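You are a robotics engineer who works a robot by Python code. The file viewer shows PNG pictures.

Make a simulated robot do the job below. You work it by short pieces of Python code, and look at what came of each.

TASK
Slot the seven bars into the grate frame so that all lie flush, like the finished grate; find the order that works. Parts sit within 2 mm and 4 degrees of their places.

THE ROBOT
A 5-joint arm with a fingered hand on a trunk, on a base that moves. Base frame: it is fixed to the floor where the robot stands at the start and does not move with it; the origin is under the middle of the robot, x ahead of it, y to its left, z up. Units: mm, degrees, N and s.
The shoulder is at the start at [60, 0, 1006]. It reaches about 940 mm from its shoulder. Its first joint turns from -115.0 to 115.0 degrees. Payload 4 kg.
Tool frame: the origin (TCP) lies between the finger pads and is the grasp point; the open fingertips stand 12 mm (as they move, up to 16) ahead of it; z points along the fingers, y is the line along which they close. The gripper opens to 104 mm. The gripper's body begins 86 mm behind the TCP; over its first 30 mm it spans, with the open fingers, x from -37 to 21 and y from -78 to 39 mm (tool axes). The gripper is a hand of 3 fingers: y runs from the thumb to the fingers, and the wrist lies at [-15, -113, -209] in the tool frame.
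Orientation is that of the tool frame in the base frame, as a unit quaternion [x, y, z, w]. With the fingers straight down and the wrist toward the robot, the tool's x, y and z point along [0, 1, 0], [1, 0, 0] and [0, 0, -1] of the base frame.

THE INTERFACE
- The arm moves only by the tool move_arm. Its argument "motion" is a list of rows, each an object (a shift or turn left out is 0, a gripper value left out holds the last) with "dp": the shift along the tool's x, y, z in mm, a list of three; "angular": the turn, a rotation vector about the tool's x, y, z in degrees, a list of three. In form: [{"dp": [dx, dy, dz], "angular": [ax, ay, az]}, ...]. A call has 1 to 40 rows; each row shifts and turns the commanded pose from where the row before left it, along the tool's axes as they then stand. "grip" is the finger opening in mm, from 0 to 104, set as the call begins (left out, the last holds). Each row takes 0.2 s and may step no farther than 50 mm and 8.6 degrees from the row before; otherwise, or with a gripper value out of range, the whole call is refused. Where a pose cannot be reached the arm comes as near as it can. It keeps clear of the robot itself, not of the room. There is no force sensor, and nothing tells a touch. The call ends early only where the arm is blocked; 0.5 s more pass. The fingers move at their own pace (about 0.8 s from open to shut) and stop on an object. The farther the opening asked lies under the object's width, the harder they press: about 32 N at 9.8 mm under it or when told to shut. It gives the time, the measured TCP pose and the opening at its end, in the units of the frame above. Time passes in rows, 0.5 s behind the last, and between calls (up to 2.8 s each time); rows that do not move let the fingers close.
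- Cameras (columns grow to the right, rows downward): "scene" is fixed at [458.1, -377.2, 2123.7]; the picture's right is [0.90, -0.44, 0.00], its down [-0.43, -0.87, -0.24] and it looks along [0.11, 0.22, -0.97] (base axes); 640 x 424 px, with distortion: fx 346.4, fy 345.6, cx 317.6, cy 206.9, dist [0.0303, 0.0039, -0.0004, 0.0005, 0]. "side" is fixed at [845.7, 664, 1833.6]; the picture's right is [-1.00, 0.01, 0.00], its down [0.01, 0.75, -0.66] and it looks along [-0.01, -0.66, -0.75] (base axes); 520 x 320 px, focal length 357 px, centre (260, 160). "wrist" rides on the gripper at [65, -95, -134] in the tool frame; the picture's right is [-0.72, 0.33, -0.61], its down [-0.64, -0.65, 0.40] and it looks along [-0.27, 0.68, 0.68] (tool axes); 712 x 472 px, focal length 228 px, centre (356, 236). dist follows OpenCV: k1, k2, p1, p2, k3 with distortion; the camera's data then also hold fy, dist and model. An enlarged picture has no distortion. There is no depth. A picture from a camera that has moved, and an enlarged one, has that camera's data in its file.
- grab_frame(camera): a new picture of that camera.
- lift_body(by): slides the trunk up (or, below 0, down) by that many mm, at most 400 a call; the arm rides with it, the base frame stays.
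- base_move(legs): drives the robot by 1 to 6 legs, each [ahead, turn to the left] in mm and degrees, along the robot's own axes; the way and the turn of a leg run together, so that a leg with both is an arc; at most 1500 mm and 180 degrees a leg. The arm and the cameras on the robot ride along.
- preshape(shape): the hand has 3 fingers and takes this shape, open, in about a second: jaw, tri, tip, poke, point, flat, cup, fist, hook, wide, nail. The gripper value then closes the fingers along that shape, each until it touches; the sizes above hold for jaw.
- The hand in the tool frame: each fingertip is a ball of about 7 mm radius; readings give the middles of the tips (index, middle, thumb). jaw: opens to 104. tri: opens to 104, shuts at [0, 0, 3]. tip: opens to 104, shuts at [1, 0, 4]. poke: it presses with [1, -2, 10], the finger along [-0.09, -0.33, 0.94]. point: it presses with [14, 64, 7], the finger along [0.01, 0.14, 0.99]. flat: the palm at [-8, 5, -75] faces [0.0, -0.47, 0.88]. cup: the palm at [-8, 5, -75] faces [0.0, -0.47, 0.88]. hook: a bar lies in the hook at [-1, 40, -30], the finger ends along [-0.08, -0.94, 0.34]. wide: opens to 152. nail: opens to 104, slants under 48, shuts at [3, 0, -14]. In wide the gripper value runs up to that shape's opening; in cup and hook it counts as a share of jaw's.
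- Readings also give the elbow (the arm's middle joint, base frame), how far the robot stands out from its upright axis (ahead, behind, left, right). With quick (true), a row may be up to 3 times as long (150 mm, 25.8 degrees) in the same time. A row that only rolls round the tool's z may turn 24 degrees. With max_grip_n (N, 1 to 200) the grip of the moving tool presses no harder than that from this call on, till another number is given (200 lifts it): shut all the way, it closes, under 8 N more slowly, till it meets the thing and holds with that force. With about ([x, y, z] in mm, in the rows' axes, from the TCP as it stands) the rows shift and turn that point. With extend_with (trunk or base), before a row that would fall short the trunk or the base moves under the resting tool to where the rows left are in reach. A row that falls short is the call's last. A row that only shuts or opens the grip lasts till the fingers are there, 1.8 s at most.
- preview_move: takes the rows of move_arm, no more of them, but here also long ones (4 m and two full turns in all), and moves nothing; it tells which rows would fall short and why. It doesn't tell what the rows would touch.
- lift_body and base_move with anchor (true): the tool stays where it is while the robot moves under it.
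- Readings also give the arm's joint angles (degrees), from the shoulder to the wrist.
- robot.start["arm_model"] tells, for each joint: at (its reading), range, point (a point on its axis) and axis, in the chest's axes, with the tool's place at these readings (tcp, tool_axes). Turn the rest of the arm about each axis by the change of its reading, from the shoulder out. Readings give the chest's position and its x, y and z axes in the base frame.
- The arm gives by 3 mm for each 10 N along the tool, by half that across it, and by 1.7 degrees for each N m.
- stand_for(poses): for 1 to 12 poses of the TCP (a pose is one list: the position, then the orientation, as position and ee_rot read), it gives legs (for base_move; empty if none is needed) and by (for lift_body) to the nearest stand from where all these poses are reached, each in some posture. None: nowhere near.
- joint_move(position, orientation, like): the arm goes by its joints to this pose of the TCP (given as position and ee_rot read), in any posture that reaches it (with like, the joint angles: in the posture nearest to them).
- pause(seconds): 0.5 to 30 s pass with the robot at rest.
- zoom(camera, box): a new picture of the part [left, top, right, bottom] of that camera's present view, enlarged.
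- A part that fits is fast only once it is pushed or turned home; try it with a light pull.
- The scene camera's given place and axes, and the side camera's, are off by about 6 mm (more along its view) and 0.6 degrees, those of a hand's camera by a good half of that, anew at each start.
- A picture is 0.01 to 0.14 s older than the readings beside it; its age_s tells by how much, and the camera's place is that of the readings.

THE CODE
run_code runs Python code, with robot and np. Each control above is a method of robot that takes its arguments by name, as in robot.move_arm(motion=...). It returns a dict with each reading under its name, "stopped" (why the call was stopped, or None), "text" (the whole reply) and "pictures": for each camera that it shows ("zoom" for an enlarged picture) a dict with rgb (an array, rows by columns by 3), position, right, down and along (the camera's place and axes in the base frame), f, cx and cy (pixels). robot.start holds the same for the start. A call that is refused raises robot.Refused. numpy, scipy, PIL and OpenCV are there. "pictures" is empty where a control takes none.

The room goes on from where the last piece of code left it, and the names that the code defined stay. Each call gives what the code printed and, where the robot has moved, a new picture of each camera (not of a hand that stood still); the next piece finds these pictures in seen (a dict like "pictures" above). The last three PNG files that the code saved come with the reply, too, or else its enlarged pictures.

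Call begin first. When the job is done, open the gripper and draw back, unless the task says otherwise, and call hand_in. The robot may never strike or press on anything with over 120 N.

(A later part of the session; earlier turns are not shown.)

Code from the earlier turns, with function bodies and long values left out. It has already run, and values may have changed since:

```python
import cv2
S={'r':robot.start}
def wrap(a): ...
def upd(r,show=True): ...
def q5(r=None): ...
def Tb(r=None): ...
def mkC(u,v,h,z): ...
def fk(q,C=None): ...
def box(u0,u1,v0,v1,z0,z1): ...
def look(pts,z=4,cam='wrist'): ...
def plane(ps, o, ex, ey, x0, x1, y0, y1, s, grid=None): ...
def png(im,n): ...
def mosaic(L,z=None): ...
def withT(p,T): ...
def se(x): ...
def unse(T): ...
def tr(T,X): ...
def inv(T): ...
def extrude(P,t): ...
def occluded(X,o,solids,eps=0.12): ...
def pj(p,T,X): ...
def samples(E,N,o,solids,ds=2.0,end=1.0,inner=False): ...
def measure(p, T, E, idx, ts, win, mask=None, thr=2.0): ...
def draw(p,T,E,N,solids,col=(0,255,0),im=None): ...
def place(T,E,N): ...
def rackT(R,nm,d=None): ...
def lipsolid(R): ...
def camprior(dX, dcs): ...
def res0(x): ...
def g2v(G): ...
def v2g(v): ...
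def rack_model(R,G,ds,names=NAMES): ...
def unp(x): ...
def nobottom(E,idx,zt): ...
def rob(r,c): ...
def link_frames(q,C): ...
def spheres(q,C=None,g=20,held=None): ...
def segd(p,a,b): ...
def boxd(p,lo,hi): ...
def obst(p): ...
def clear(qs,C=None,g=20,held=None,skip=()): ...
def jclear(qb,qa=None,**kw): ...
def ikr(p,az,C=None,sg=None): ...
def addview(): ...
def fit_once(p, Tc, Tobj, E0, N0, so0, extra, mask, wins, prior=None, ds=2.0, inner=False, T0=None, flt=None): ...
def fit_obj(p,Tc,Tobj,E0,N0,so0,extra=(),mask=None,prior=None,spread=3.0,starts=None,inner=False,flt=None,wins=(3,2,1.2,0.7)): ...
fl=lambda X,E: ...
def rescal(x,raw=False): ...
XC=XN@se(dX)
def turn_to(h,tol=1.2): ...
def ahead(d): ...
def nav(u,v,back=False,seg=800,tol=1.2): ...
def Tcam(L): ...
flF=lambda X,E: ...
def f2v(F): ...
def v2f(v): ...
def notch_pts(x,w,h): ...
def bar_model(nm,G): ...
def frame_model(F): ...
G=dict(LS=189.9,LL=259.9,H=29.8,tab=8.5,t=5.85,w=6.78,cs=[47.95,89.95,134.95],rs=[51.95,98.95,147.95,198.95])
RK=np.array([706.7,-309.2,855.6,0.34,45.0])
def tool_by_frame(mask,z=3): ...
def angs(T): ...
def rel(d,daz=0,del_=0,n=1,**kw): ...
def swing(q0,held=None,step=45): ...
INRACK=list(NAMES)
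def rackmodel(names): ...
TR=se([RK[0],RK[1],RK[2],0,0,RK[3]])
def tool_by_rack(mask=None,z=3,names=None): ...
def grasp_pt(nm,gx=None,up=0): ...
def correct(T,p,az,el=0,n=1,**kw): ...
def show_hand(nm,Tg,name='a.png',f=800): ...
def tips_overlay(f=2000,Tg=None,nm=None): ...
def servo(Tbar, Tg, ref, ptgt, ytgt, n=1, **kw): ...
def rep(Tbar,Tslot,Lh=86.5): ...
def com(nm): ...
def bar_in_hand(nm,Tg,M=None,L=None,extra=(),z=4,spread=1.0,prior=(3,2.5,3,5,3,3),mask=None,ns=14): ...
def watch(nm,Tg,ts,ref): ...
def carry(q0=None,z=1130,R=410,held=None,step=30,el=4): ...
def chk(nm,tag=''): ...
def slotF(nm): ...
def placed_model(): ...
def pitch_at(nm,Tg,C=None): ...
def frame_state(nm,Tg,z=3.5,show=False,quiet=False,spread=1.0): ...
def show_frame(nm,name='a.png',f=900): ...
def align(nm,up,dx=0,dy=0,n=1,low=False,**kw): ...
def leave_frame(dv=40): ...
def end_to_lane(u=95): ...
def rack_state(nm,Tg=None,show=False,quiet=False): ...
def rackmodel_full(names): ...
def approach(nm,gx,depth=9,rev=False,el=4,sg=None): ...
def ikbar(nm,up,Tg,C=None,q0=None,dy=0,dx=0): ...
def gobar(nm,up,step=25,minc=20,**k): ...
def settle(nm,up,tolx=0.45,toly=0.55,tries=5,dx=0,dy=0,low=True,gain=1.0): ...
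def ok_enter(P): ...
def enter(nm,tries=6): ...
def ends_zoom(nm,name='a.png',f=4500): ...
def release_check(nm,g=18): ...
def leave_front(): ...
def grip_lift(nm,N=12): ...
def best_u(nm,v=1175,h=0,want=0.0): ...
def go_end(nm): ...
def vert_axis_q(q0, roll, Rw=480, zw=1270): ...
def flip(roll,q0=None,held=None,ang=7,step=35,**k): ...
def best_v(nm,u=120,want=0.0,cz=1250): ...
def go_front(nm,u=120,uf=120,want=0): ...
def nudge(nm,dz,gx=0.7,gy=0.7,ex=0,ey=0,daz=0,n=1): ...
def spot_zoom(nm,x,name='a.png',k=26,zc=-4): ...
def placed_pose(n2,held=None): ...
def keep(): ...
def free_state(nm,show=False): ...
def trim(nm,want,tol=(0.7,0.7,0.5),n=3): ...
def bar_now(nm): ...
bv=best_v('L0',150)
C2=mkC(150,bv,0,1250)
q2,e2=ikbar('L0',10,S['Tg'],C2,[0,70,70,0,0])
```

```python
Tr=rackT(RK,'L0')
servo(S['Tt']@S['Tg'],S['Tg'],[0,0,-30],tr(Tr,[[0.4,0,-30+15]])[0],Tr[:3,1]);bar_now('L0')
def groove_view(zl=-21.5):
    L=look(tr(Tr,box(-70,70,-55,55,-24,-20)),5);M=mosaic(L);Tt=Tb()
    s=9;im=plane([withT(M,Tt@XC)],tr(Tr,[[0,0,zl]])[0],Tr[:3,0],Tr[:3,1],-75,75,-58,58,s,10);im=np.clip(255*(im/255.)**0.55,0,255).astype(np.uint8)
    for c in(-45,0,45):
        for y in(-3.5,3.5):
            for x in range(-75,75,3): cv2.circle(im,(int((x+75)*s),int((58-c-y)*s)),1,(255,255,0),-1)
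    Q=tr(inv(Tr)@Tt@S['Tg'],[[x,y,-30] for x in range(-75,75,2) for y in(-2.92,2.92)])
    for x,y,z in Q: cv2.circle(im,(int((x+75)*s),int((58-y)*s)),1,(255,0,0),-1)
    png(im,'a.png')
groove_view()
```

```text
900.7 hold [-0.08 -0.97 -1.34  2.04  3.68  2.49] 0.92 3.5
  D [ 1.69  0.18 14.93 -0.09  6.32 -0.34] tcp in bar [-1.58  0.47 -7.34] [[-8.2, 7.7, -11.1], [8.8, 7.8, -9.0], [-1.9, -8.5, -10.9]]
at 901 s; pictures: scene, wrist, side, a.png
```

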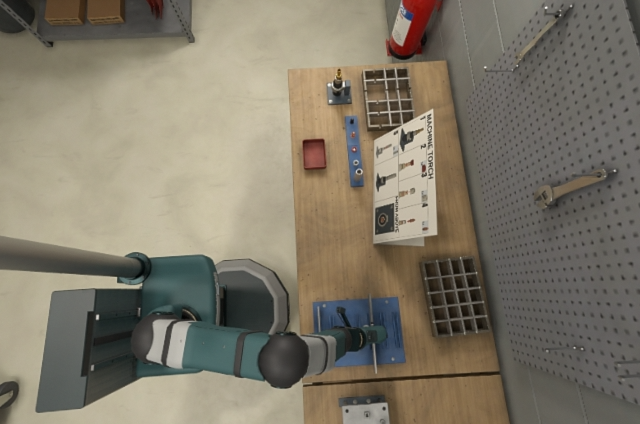

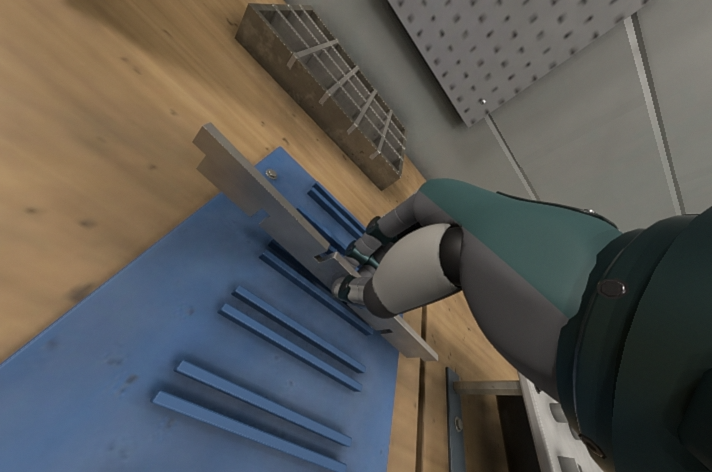

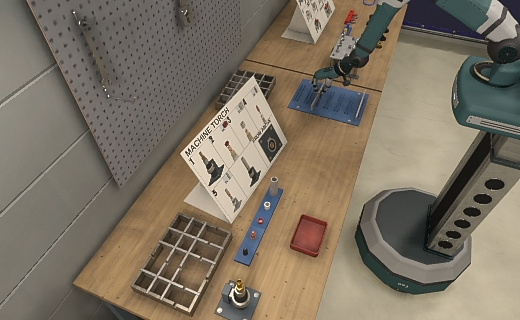

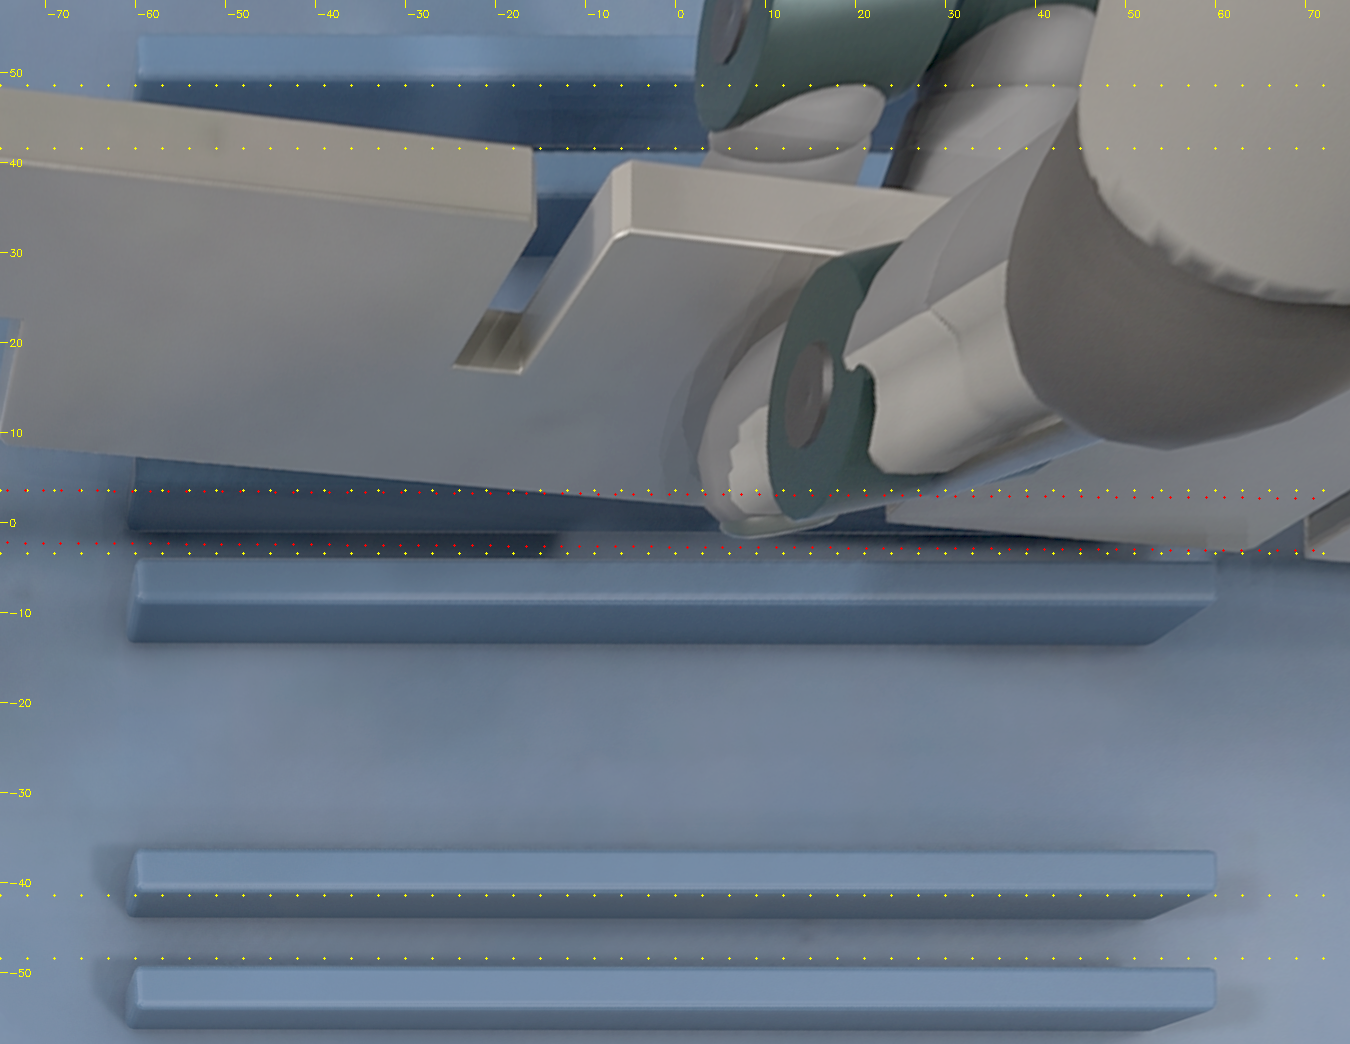

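```python
for dz,dy in ((-5,-0.3),(-5,0),(-4,0)):
    rel([dy,0,dz],n=2)
    Tt=Tb();D=unse(inv(Tr)@S['Tt']@S['Tg']);h=max(D[2]+dz,0);pg=min(D[4],np.degrees(h/121.5))
    S['Tg']=S['Tg']@se([0,0,-11,0,0,0])@se([0,0,0,0,pg-D[4],0])@se([0,0,11,0,0,0]);bar_now('L0')
show_hand('L0',S['Tg'],f=800)
```

```text
901.5 hold [-0.28 -1.02 -1.29  2.11  2.52  2.26] 0.93 3.5
  D [ 2.96 -0.31  9.   -0.03  4.99 -0.5 ] tcp in bar [-1.52  0.49 -7.36] [[-8.2, 7.7, -10.9], [8.8, 7.9, -9.2], [-1.9, -8.4, -10.9]]
 902.1 hold [-0.67 -1.13 -1.13  2.47  0.29  2.4 ] 0.83 3.5
  D [ 2.23 -1.96  5.67  0.37  2.68 -0.22] tcp in bar [-1.41  0.54 -7.45] [[-8.2, 7.7, -10.8], [8.9, 7.9, -9.7], [-2.0, -8.4, -11.0]]
 902.8 hold [-1.   -1.35 -0.92  2.9  -1.42  1.92] 0.8 4.3
  D [ 1.72 -1.68  2.7   0.66  1.02 -0.68] tcp in bar [-1.31  0.68 -7.64] [[-8.3, 7.8, -10.8], [9.0, 8.9, -9.1], [-2.5, -8.0, -10.5]]
at 903 s; pictures: scene, wrist, side, a.png
```

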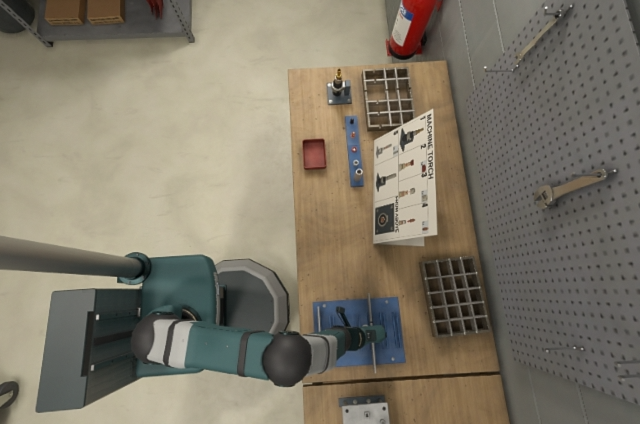

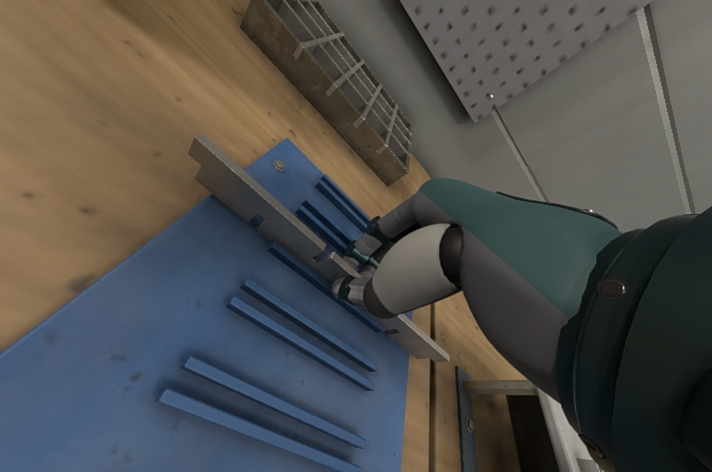

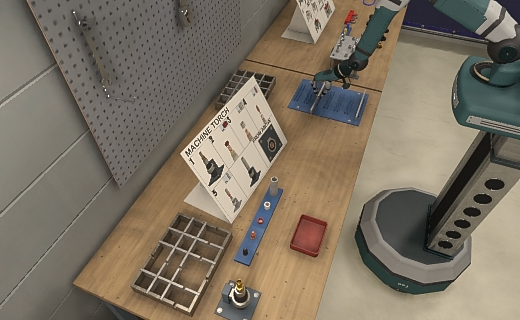

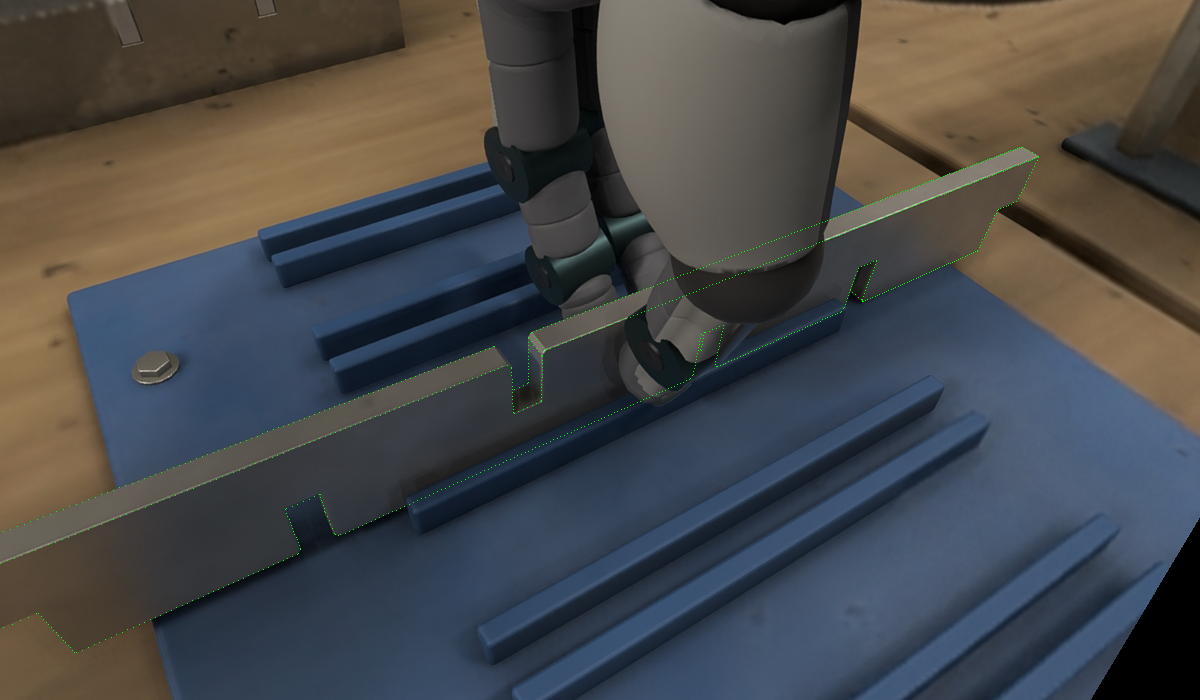

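```python
rel([0.5,0,-2]);upd(robot.move_arm(motion=[{},{},{}],grip=21),False)
def seated(nm,Tr,extra=True):
    Tt=Tb();g=inv(Tt)@Tr;Lg=(G['LS'] if nm[0]=='S' else G['LL'])/2
    L=look(tr(Tr,box(-Lg-4,Lg+4,-6,6,-34,4)),4);M=mosaic(L);S['L']=L;S['M']=M
    a,b=lipsolid(np.array([0,0,0,0,45.]))
    T,inf=bar_in_hand(nm,g,M,L,extra=[(inv(Tt)@TR@a,b)],ns=12,prior=(3,2.5,3,2,1,1));S['Tg']=T;S['Tt']=Tt
    print('t%.1f'%S['r']['clock'],'tcp in bar',inv(T)[:3,3],'D',unse(inv(Tr)@Tt@T),angs(Tt),inf[:2],'w',S['r']['grip_width']);assert inf[1]>0.75
    return T
def trim(nm,want,tol=(0.5,0.7,0.4),n=4):
    for i in range(n):
        e=np.array(want)-inv(S['Tg'])[:3,3]
        if (np.abs(e)<tol).all(): break
        rel((S['Tt']@S['Tg'])[:3,:3]@e*0.9);seated(nm,rackT(RK,nm))
seated('L0',Tr);D=unse(inv(Tr)@S['Tt']@S['Tg']);a=angs(S['Tt']@S['Tg']);at=angs(S['Tt']);print(a,at)
rel([0,0,0],wrap(a[0]-at[0]),3.8-at[1]);seated('L0',Tr)
trim('L0',[-0.7,0,-8.5]);show_hand('L0',S['Tg'],f=800)
```

```text
t904.7 tcp in bar [-2.18  0.69 -7.87] D [ 1.28 -0.17  1.07  0.16 -0.06 -0.86] [-2.03  4.27 -4.61] (281, np.float64(0.87)) w 23.0
[-0.52  0.16  0.06] [-2.03  4.27 -4.61]
t905.4 tcp in bar [-1.77 -0.13 -7.99] D [ 1.23  0.36  0.09  0.17 -0.07 -0.82] [-0.51  3.77 -5.75] (286, np.float64(0.88)) w 23.0
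t905.7 tcp in bar [-0.85  0.02 -8.28] D [ 1.66 -0.45  0.18  0.44 -0.01 -0.87] [-0.6   3.93 -5.71] (277, np.float64(0.87)) w 23.0
at 906 s; pictures: scene, wrist, side, a.png
```

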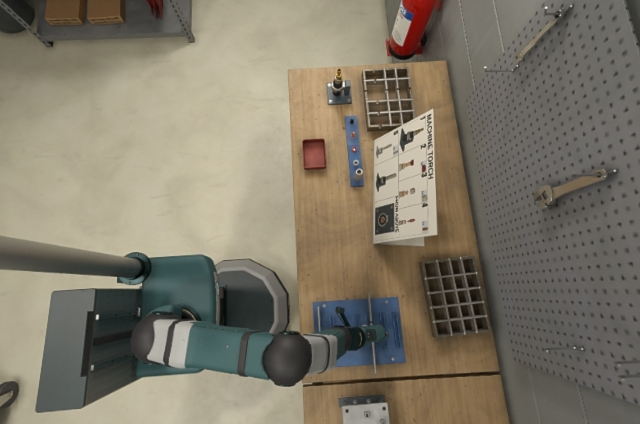

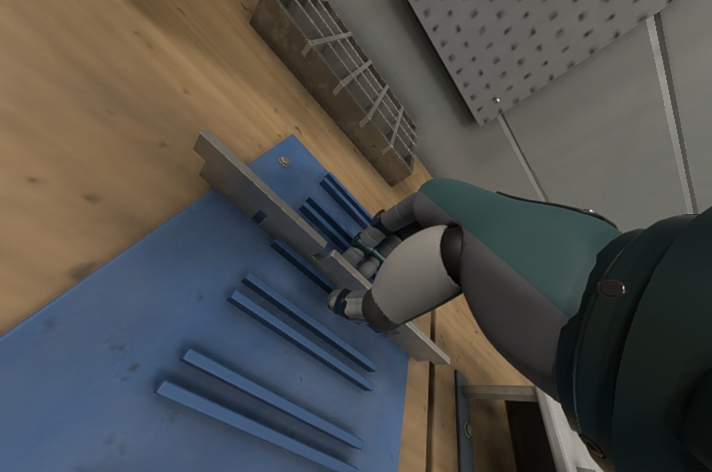

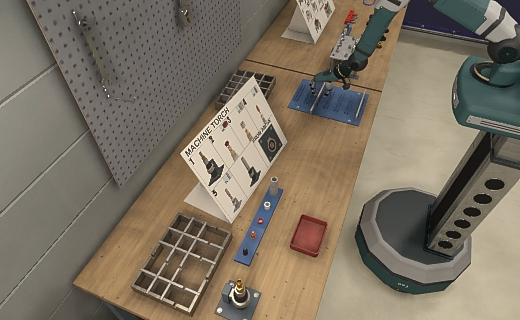

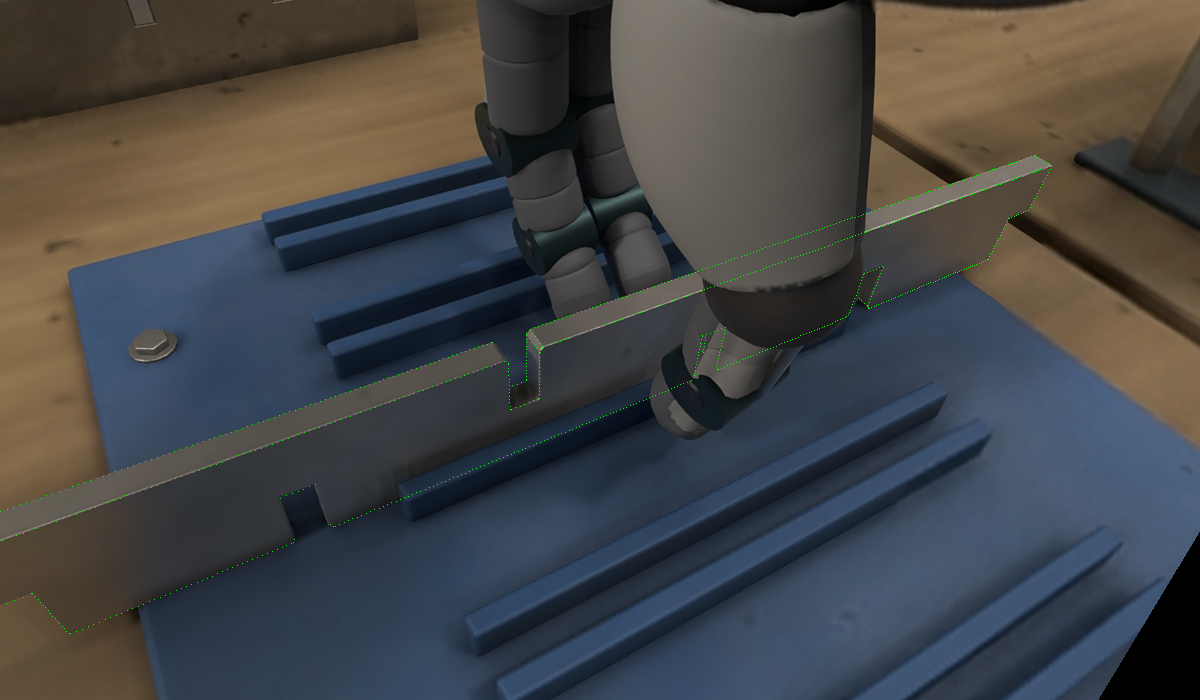

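```python
upd(robot.move_arm(motion=[{}]*6,grip=0,max_grip_n=12),False);seated('L0',Tr);S['Tg0']=S['Tg'].copy();bar_now('L0')
rel([0,0,6],n=2);bar_now('L0');rel([0,0,10],n=2);bar_now('L0')
for i in range(2):
    upd(robot.pause(seconds=3),False);bar_now('L0')
show_hand('L0',S['Tg'],f=800)
```

```text
t908.1 tcp in bar [-0.8   0.78 -8.89] D [ 1.9   0.46  0.89  0.25  0.07 -0.86] [-0.61  3.84 -5.65] (286, np.float64(0.89)) w 3.0
 908.1 hold [-0.    0.02 -0.02 -0.03 -0.01 -0.01] 0.78 3.0
  D [ 1.9   0.48  0.87  0.22  0.06 -0.87] tcp in bar [-0.8   0.76 -8.87] [[-6.4, 8.4, -13.3], [10.5, 8.2, -11.0], [-1.2, -7.6, -11.7]]
 908.8 hold [ 0.04 -0.05 -0.59  0.08  0.8   0.8 ] 0.79 2.9
  D [ 1.89 -1.53  2.9   0.17  0.84  0.03] tcp in bar [-0.72  0.83 -8.31] [[-6.2, 8.5, -12.8], [10.1, 8.1, -10.2], [-1.2, -7.5, -11.1]]
 909.7 hold [-0.15  0.2  -0.59 -2.21  0.35 -1.47] 0.9 3.0
  D [ 1.4  -0.33 16.7  -2.02  0.35 -2.33] tcp in bar [-0.61  0.88 -8.28] [[-6.4, 8.5, -12.4], [10.7, 8.4, -10.5], [-0.8, -7.5, -11.9]]
 912.7 hold [-0.19  0.23 -0.6  -2.3   0.11 -1.73] 0.91 3.0
  D [ 1.23 -0.24 16.79 -2.11  0.11 -2.59] tcp in bar [-0.61  0.86 -8.26] [[-6.5, 8.5, -12.4], [10.6, 8.5, -10.5], [-0.8, -7.5, -11.9]]
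 915.7 hold [-0.69 -0.72 -0.71  0.82  0.09 -1.29] 0.92 2.6
  D [ 0.81 -1.15 16.67  1.01  0.06 -2.15] tcp in bar [-0.13  1.38 -8.2 ] [[-6.9, 9.1, -11.6], [11.2, 8.8, -10.8], [-0.5, -9.0, -11.8]]
at 916 s; pictures: scene, wrist, side, a.png
```

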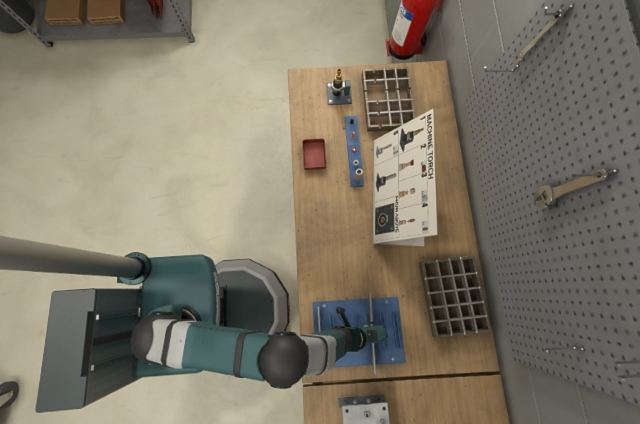

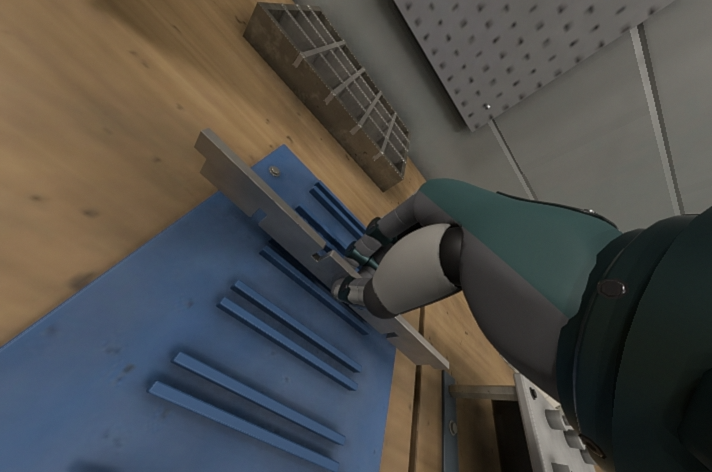

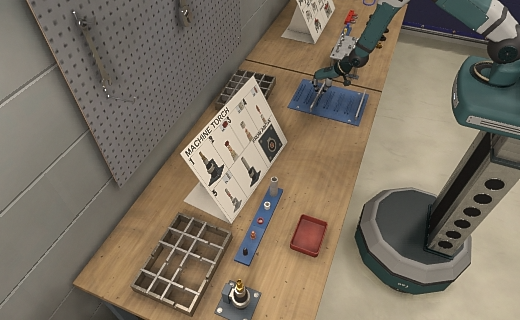

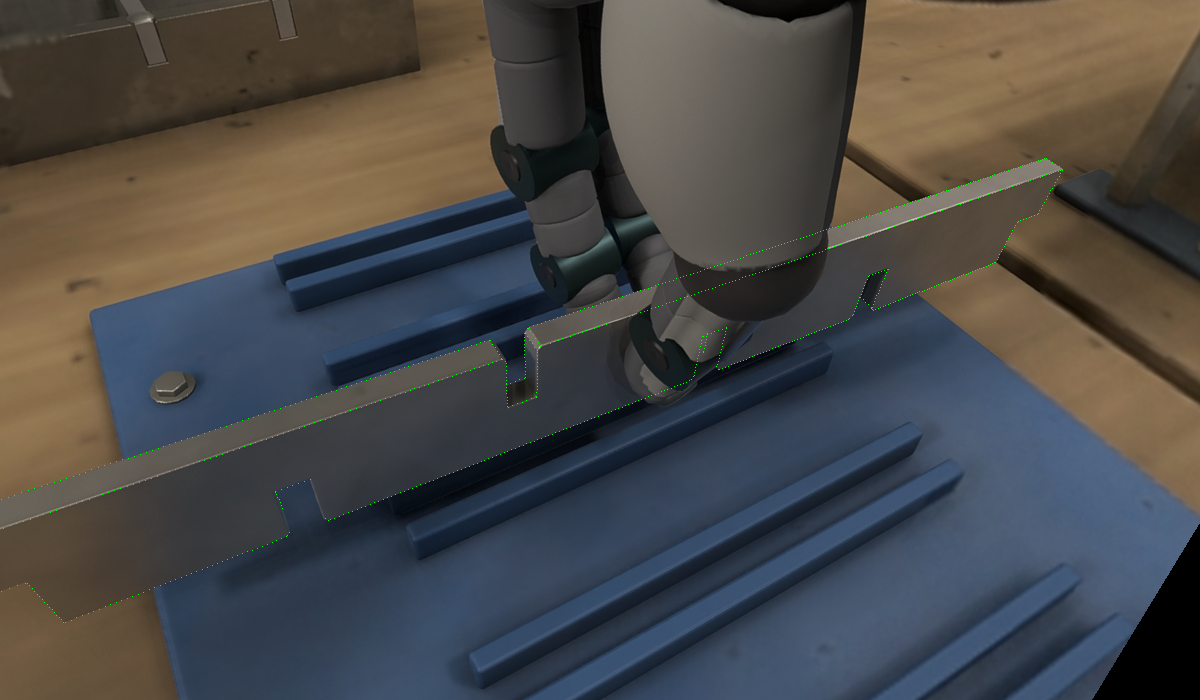

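```python
INRACK.remove('L0');rel([0,0,70],n=5);chk('L0','up');carry(0,held=125);chk('L0','carry')
go_front('L0',u=120,uf=120);print(clear([ikbar('L0',10,S['Tg'])[0]]))
```

```text
up 917.0 hold [-0.74 -0.88 -0.84  1.37  0.09 -1.38] 0.91 2.6
carry 919.5 hold [-0.96 -0.65 -0.77 -0.    0.36 -2.4 ] 0.91 3.8
aim v 636.4484287629679
  at [137.34 602.67  89.82]
near 928.1 hold [-0.63 -0.34 -0.8  -0.23  0.64 -1.42] 0.94 3.9
aim v 652.0066546386826
stand 933.4 hold [-0.07 -0.07 -0.59 -0.11  0.16 -1.86] 0.91 4.3
t 933.4 stop None tcp [ 607.96  662.52 1129.2 ] yaz 6.92 yel 4.01 xel -5.72 grip 4.3 base [138.16 650.38   0.21] cz 1250.1 q [0.0, -0.2, 142.4, -3.5, -8.6]
(np.float64(-0.7967187442509176), 3.93430854590726e-13, array([  6.15,  63.61,  85.45, -10.23, -10.19]))
{'torch': (20, 'hand12'), 'bench': (23, 'hand2'), 'parts': (55, 'hand6'), 'sign': (147, 'hand8')}
at 933 s; pictures: scene, wrist, side, 3076_zoom.png, 3077_zoom.png, 3078_zoom.png
```

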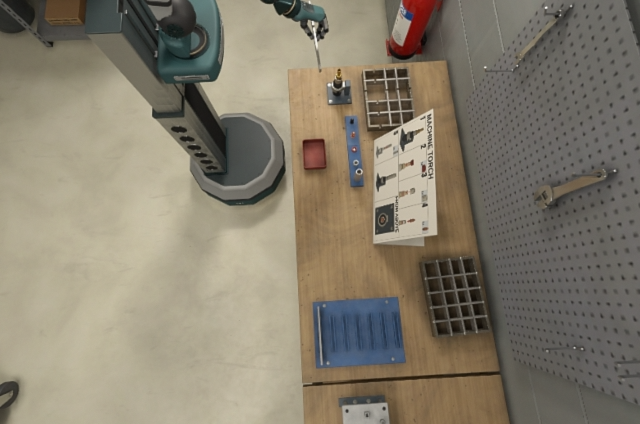

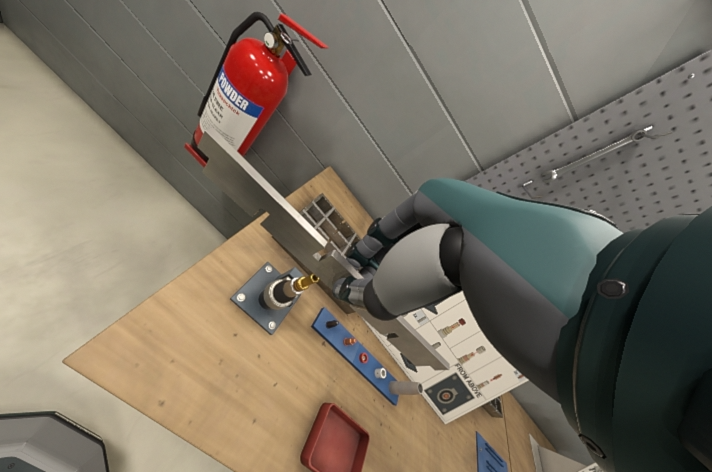

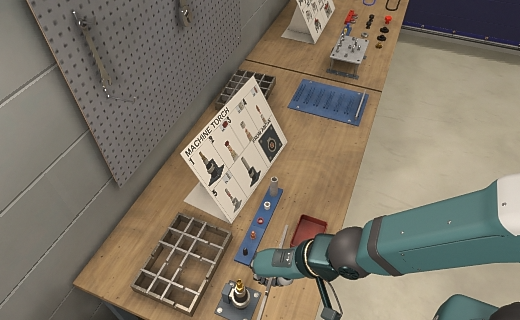

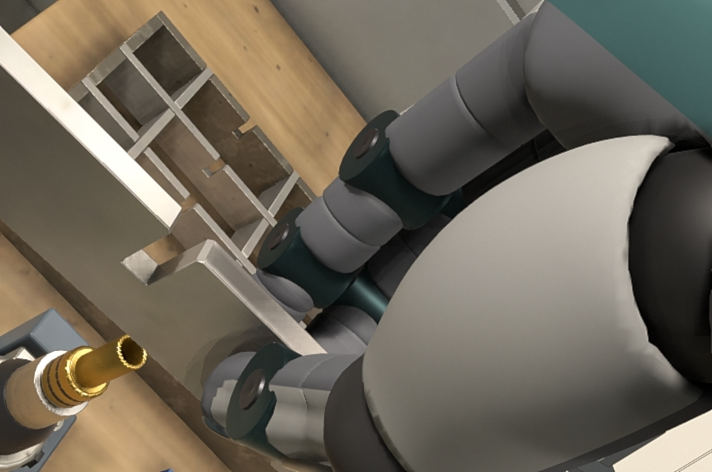

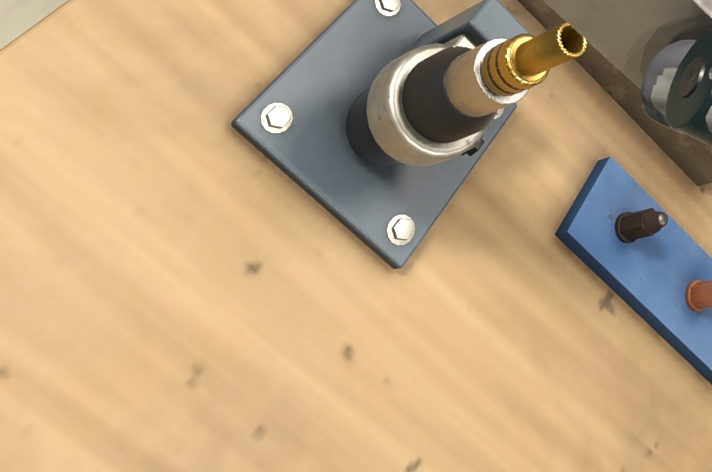

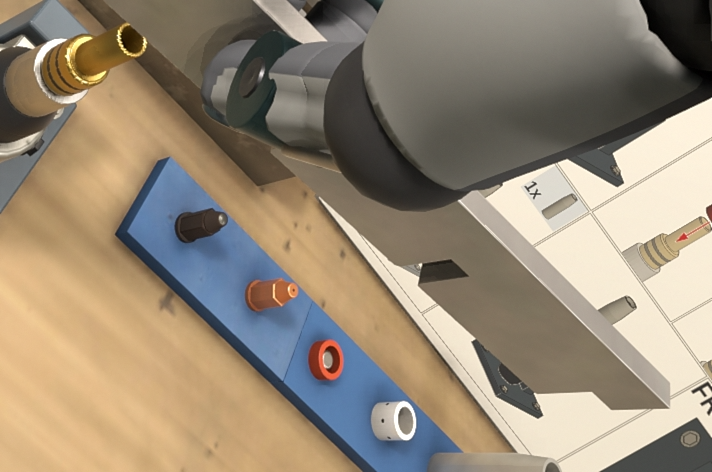

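```python
gobar('L0',235,dx=-20);gobar('L0',150,dx=-8);chk('L0');gobar('L0',65,step=20,minc=15);frame_state('L0',S['Tg'],show=True)
r=robot.zoom(camera='side',box=[190,220,320,310]);png(r['pictures']['zoom']['rgb'],'b.png')
```

```text
235 [ 4.59 38.66 92.29  8.02 -8.11] 0.0 {'torch': (106, 'bar'), 'sign': (110, 'bar'), 'parts': (192, 'bar'), 'bench': (221, 'bar')}
150 [ 5.61 48.   91.84 -0.94 -9.37] 0.0 {'sign': (71, 'bar'), 'torch': (102, 'bar'), 'parts': (119, 'bar'), 'bench': (134, 'bar')}
 937.9 hold [ 0.69  0.43 -1.11 -1.26  2.26  0.82] 0.87 4.3
65 [ 6.51 58.65 88.86 -9.57 -6.95] 0.0 {'sign': (41, 'bar'), 'torch': (42, 'hand12'), 'bench': (53, 'bar'), 'parts': (65, 'bar')}
t939.3 A [-3.38 -0.42 69.95] B [-3.85  1.4  55.06] rpy [-0.1   3.52  0.43] | frame 690 787 bar 315 0.83 | tool [-0.63  4.97 -4.61] w 4.3
at 939 s; pictures: scene, wrist, side, a.png, b.png
```

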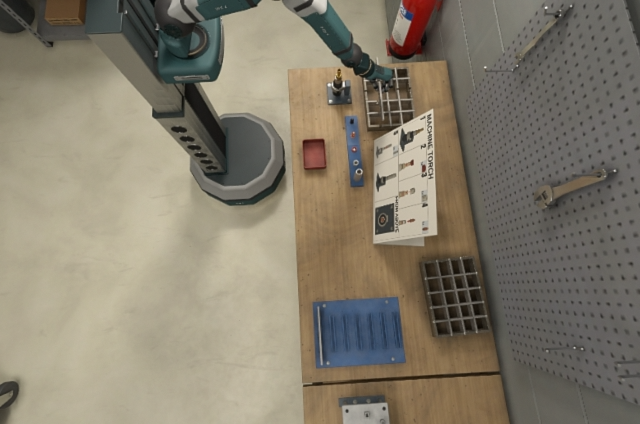

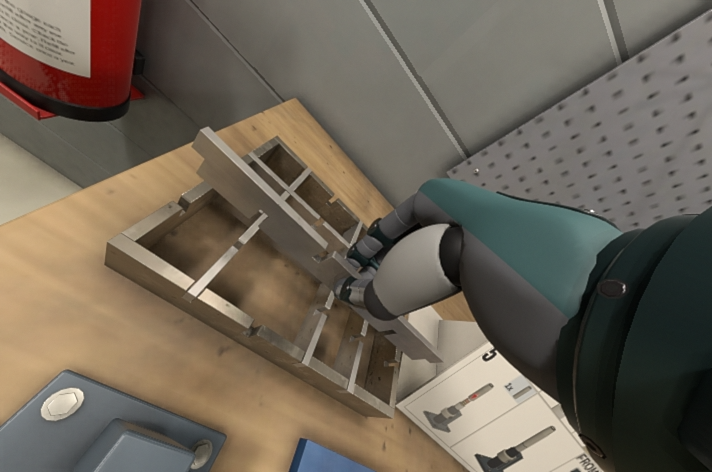

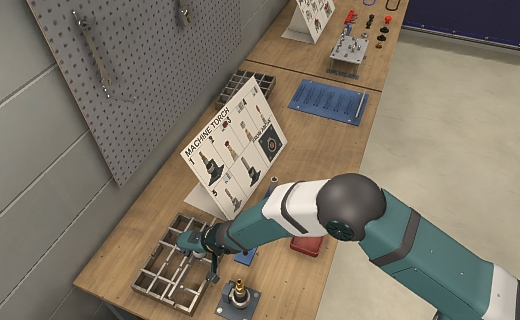

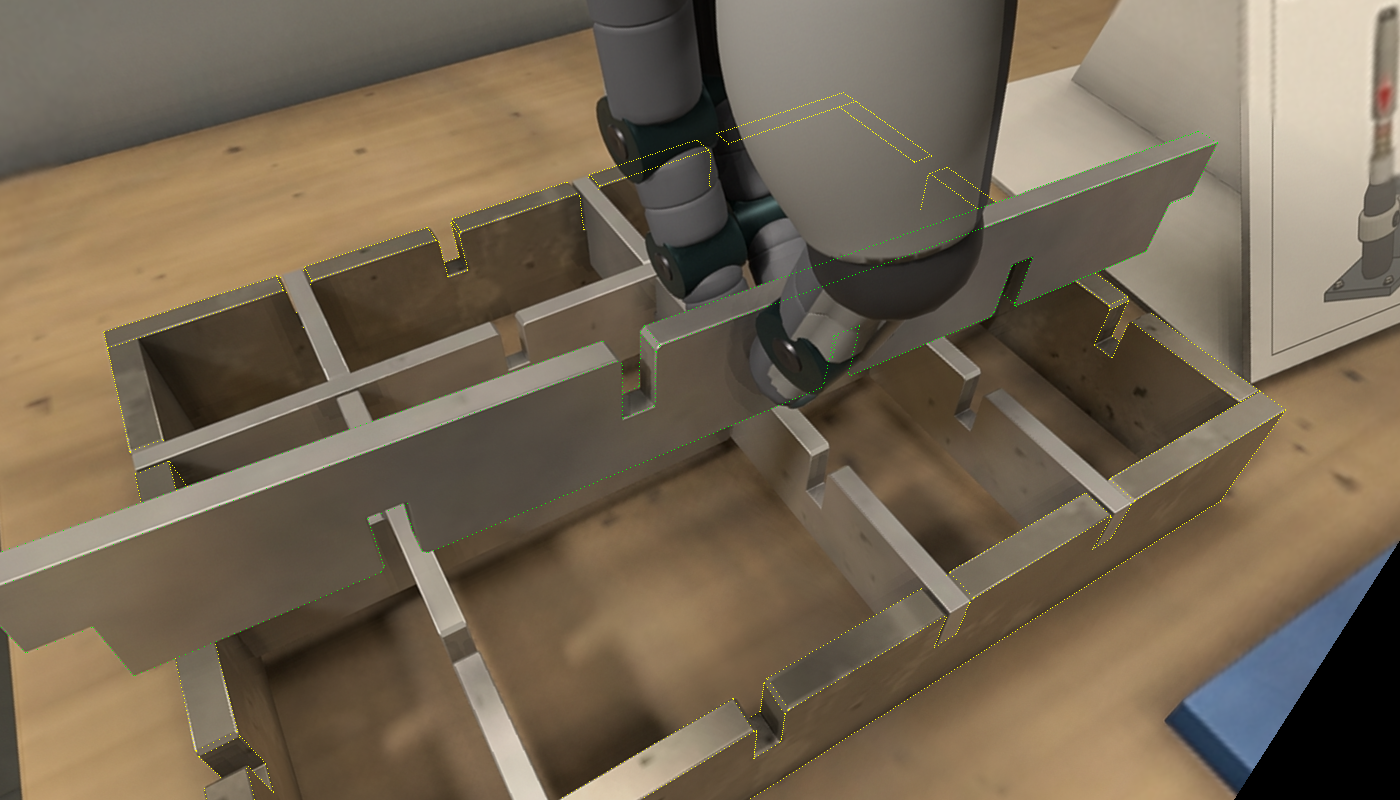

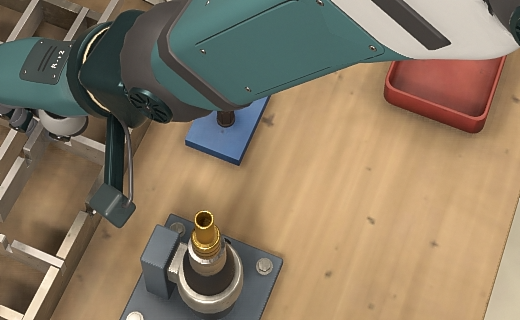

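```python
align('L0',33,low=True,n=2);frame_state('L0',S['Tg'])
align('L0',21,low=True,n=2);frame_state('L0',S['Tg'],show=True);print(clear([q5()]))
r=robot.zoom(camera='side',box=[190,230,290,310]);png(r['pictures']['zoom']['rgb'],'b.png')
```

```text
t940.2 A [ 0.7  -0.97 47.94] B [ 0.18 -0.74 32.1 ] rpy [-0.22  3.74  0.06] | frame 705 785 bar 341 0.91 | tool [-1.06  4.93 -4.55] w 4.2
t940.9 A [ 0.49  2.28 37.05] B [-0.19 -2.37 19.39] rpy [ 1.16  4.16 -1.14] | frame 720 796 bar 328 0.87 | tool [-1.05  4.91 -4.6 ] w 2.8
{'torch': (22, 'hand12'), 'bench': (43, 'hand2'), 'parts': (59, 'hand6'), 'sign': (141, 'hand8')}
at 941 s; pictures: scene, wrist, side, a.png, b.png
```

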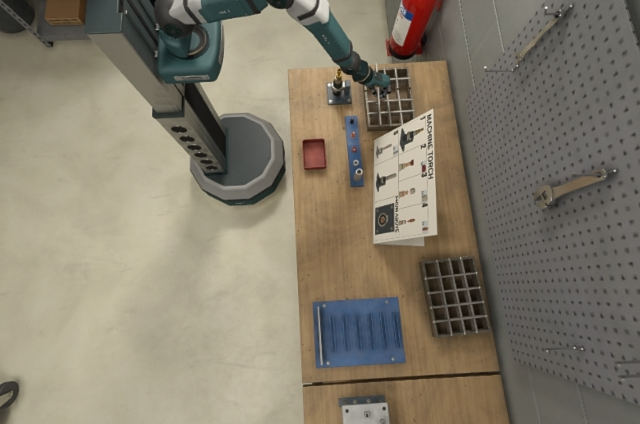

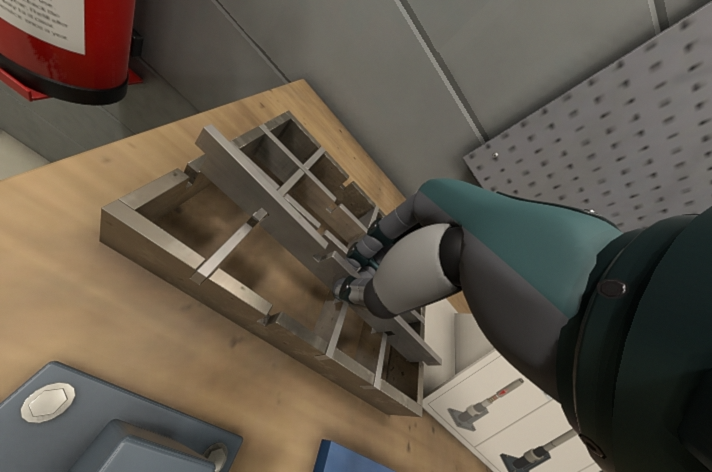

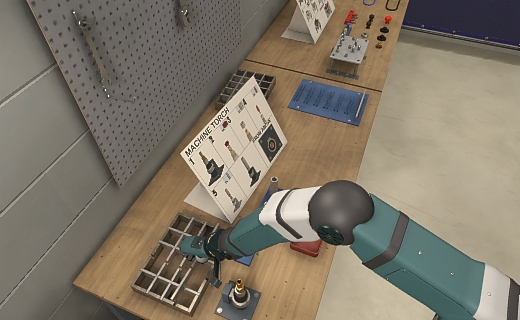

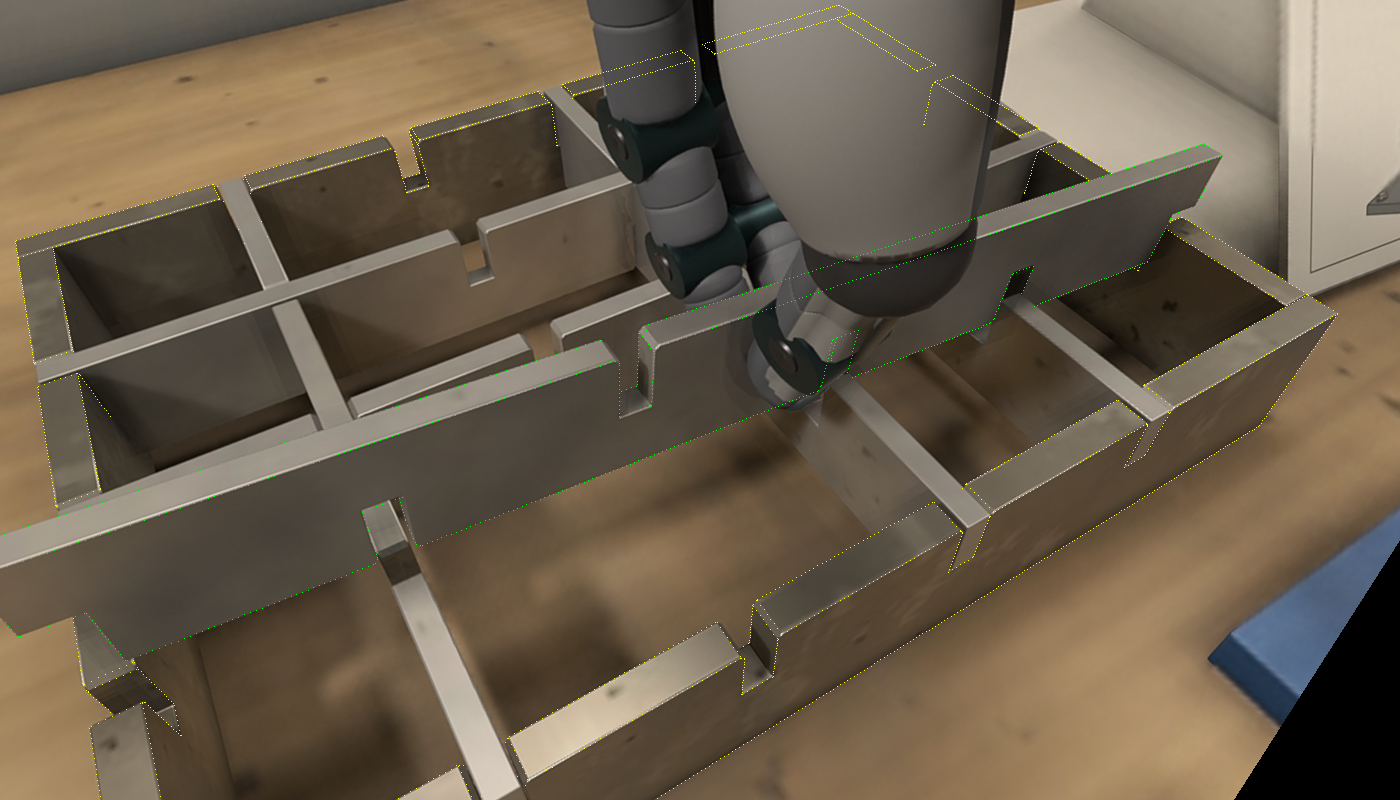

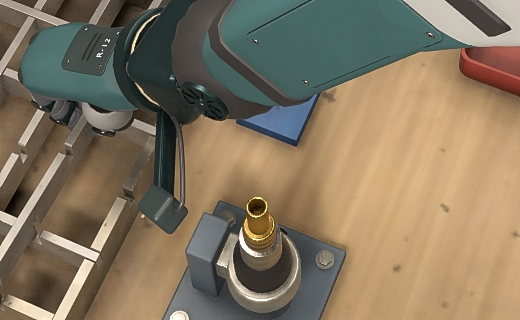

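```python
for i in range(4):
    P=S['P']
    if np.abs(P[:,1]).max()<0.9 and abs(P[1,0])<0.6: break
    align('L0',18.5,low=True,n=1);frame_state('L0',S['Tg'])
P=S['P']
if np.abs(P[:,1]).max()<0.9 and abs(P[1,0])<0.6: nudge('L0',-(P[1,2]-11.5),gx=0.3,gy=0.5,n=2)
```

```text
t941.5 A [-0.41  0.51 32.73] B [-0.81 -0.28 18.78] rpy [ 0.67  3.29 -0.2 ] | frame 716 786 bar 326 0.87 | tool [-0.07  4.2  -5.23] w 2.8
t942.2 A [-0.61  1.71 32.68] B [-1.01 -0.41 18.89] rpy [-0.55  3.26 -0.49] | frame 718 790 bar 324 0.86 | tool [ 0.28  3.42 -5.41] w 2.8
t942.7 A [ 0.32 -2.32 30.33] B [-0.05  0.67 17.15] rpy [0.74 3.11 0.69] | frame 733 801 bar 327 0.88 | tool [ 0.78  3.9  -5.92] w 2.8
t943.3 A [ 0.23  2.09 33.52] B [-0.19  0.9  19.3 ] rpy [-0.57  3.36 -0.26] | frame 721 794 bar 321 0.85 | tool [ 0.22  3.41 -5.41] w 2.8
at 943 s; pictures: scene, wrist, side, 3152_zoom.png, 3153_zoom.png, 3154_zoom.png
```

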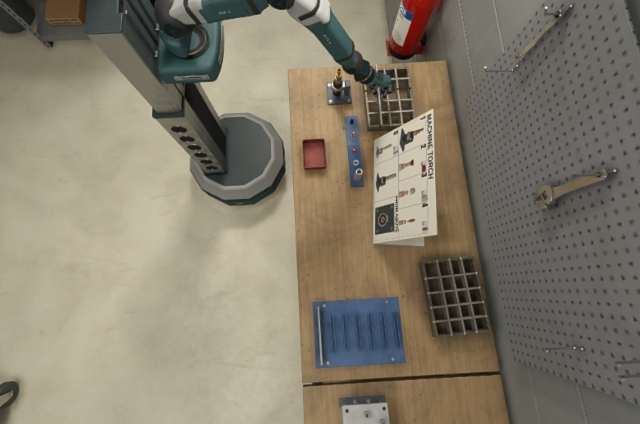

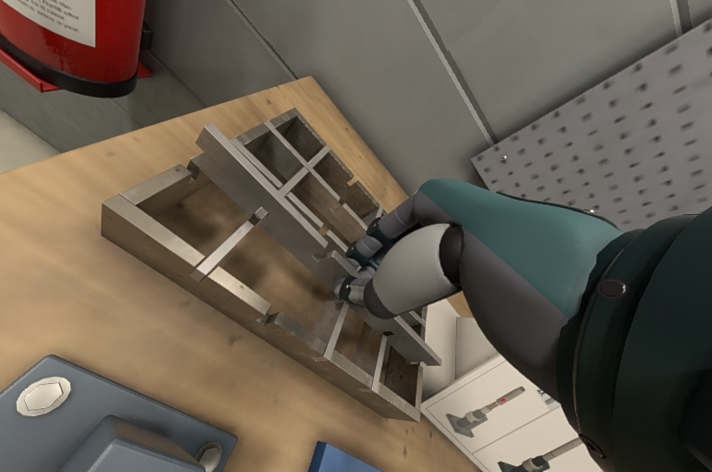

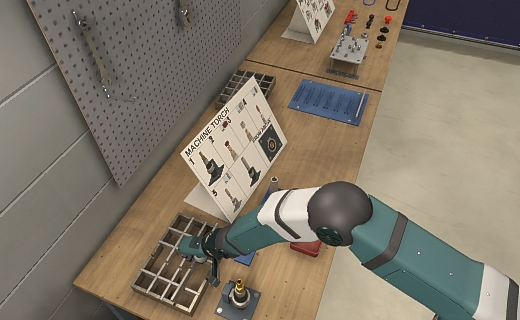

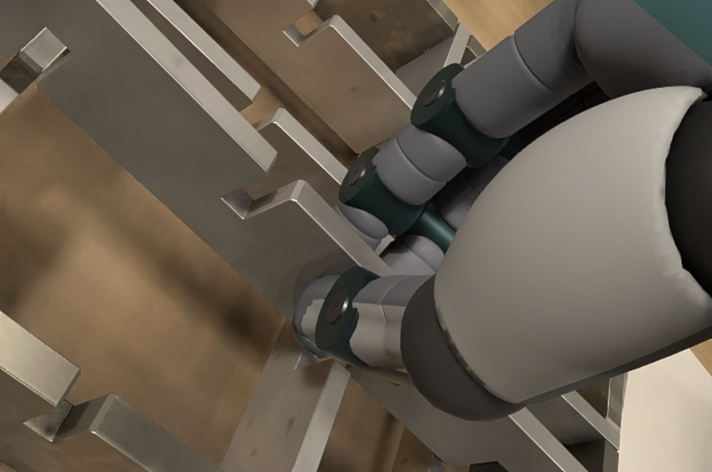

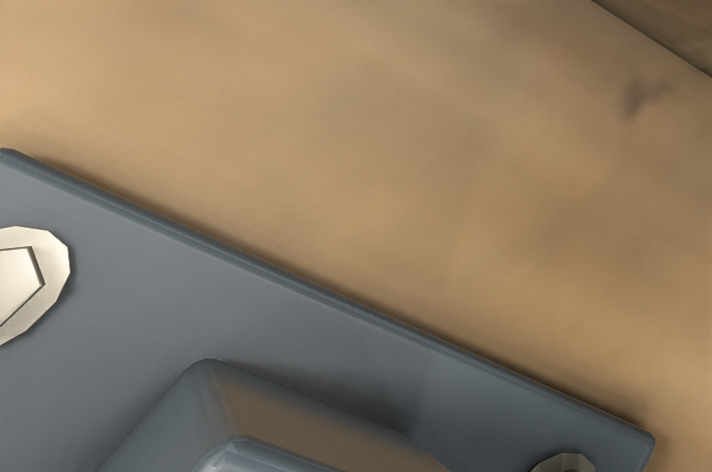

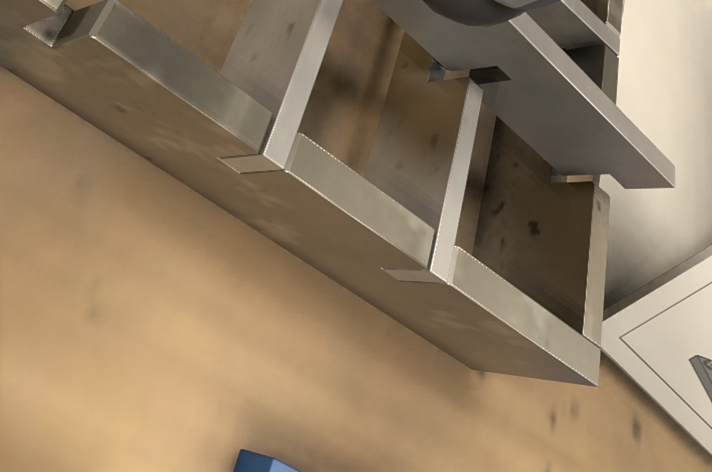

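```python
def down(nm,dz,w=(0.3,0.7),gx=0.4,gy=0.7,n=1,daz=0):
    P=S['P'];nudge(nm,dz,gx=0,gy=0,ex=-gx*(np.array(w)@P[:,0]),ey=-gy*(np.array(w)@P[:,1]),n=n,daz=daz)
down('L0',-2.5)
P=S['P']
if abs(P[1,1])<0.8 and abs(P[0,1])<2 and abs(P[1,0])<0.7: down('L0',-4.5,n=2)
```

```text
t943.9 A [-0.01  1.4  30.18] B [-0.43 -0.51 15.91] rpy [-0.65  3.37 -0.43] | frame 725 792 bar 318 0.85 | tool [ 0.23  3.36 -5.41] w 2.8
   asked dz -2.5 got -3.4 tcp in bar [-0.84  0.38 -7.03]
t944.5 A [ 0.23  1.65 27.43] B [-0.28 -0.25 11.9 ] rpy [-0.46  3.67 -0.43] | frame 730 793 bar 307 0.84 | tool [ 0.21  3.38 -5.44] w 2.8
   asked dz -4.5 got -3.4 tcp in bar [-0.65  0.36 -7.01]
at 945 s; pictures: scene, wrist, side, 3172_zoom.png, 3173_zoom.png, 3174_zoom.png
```

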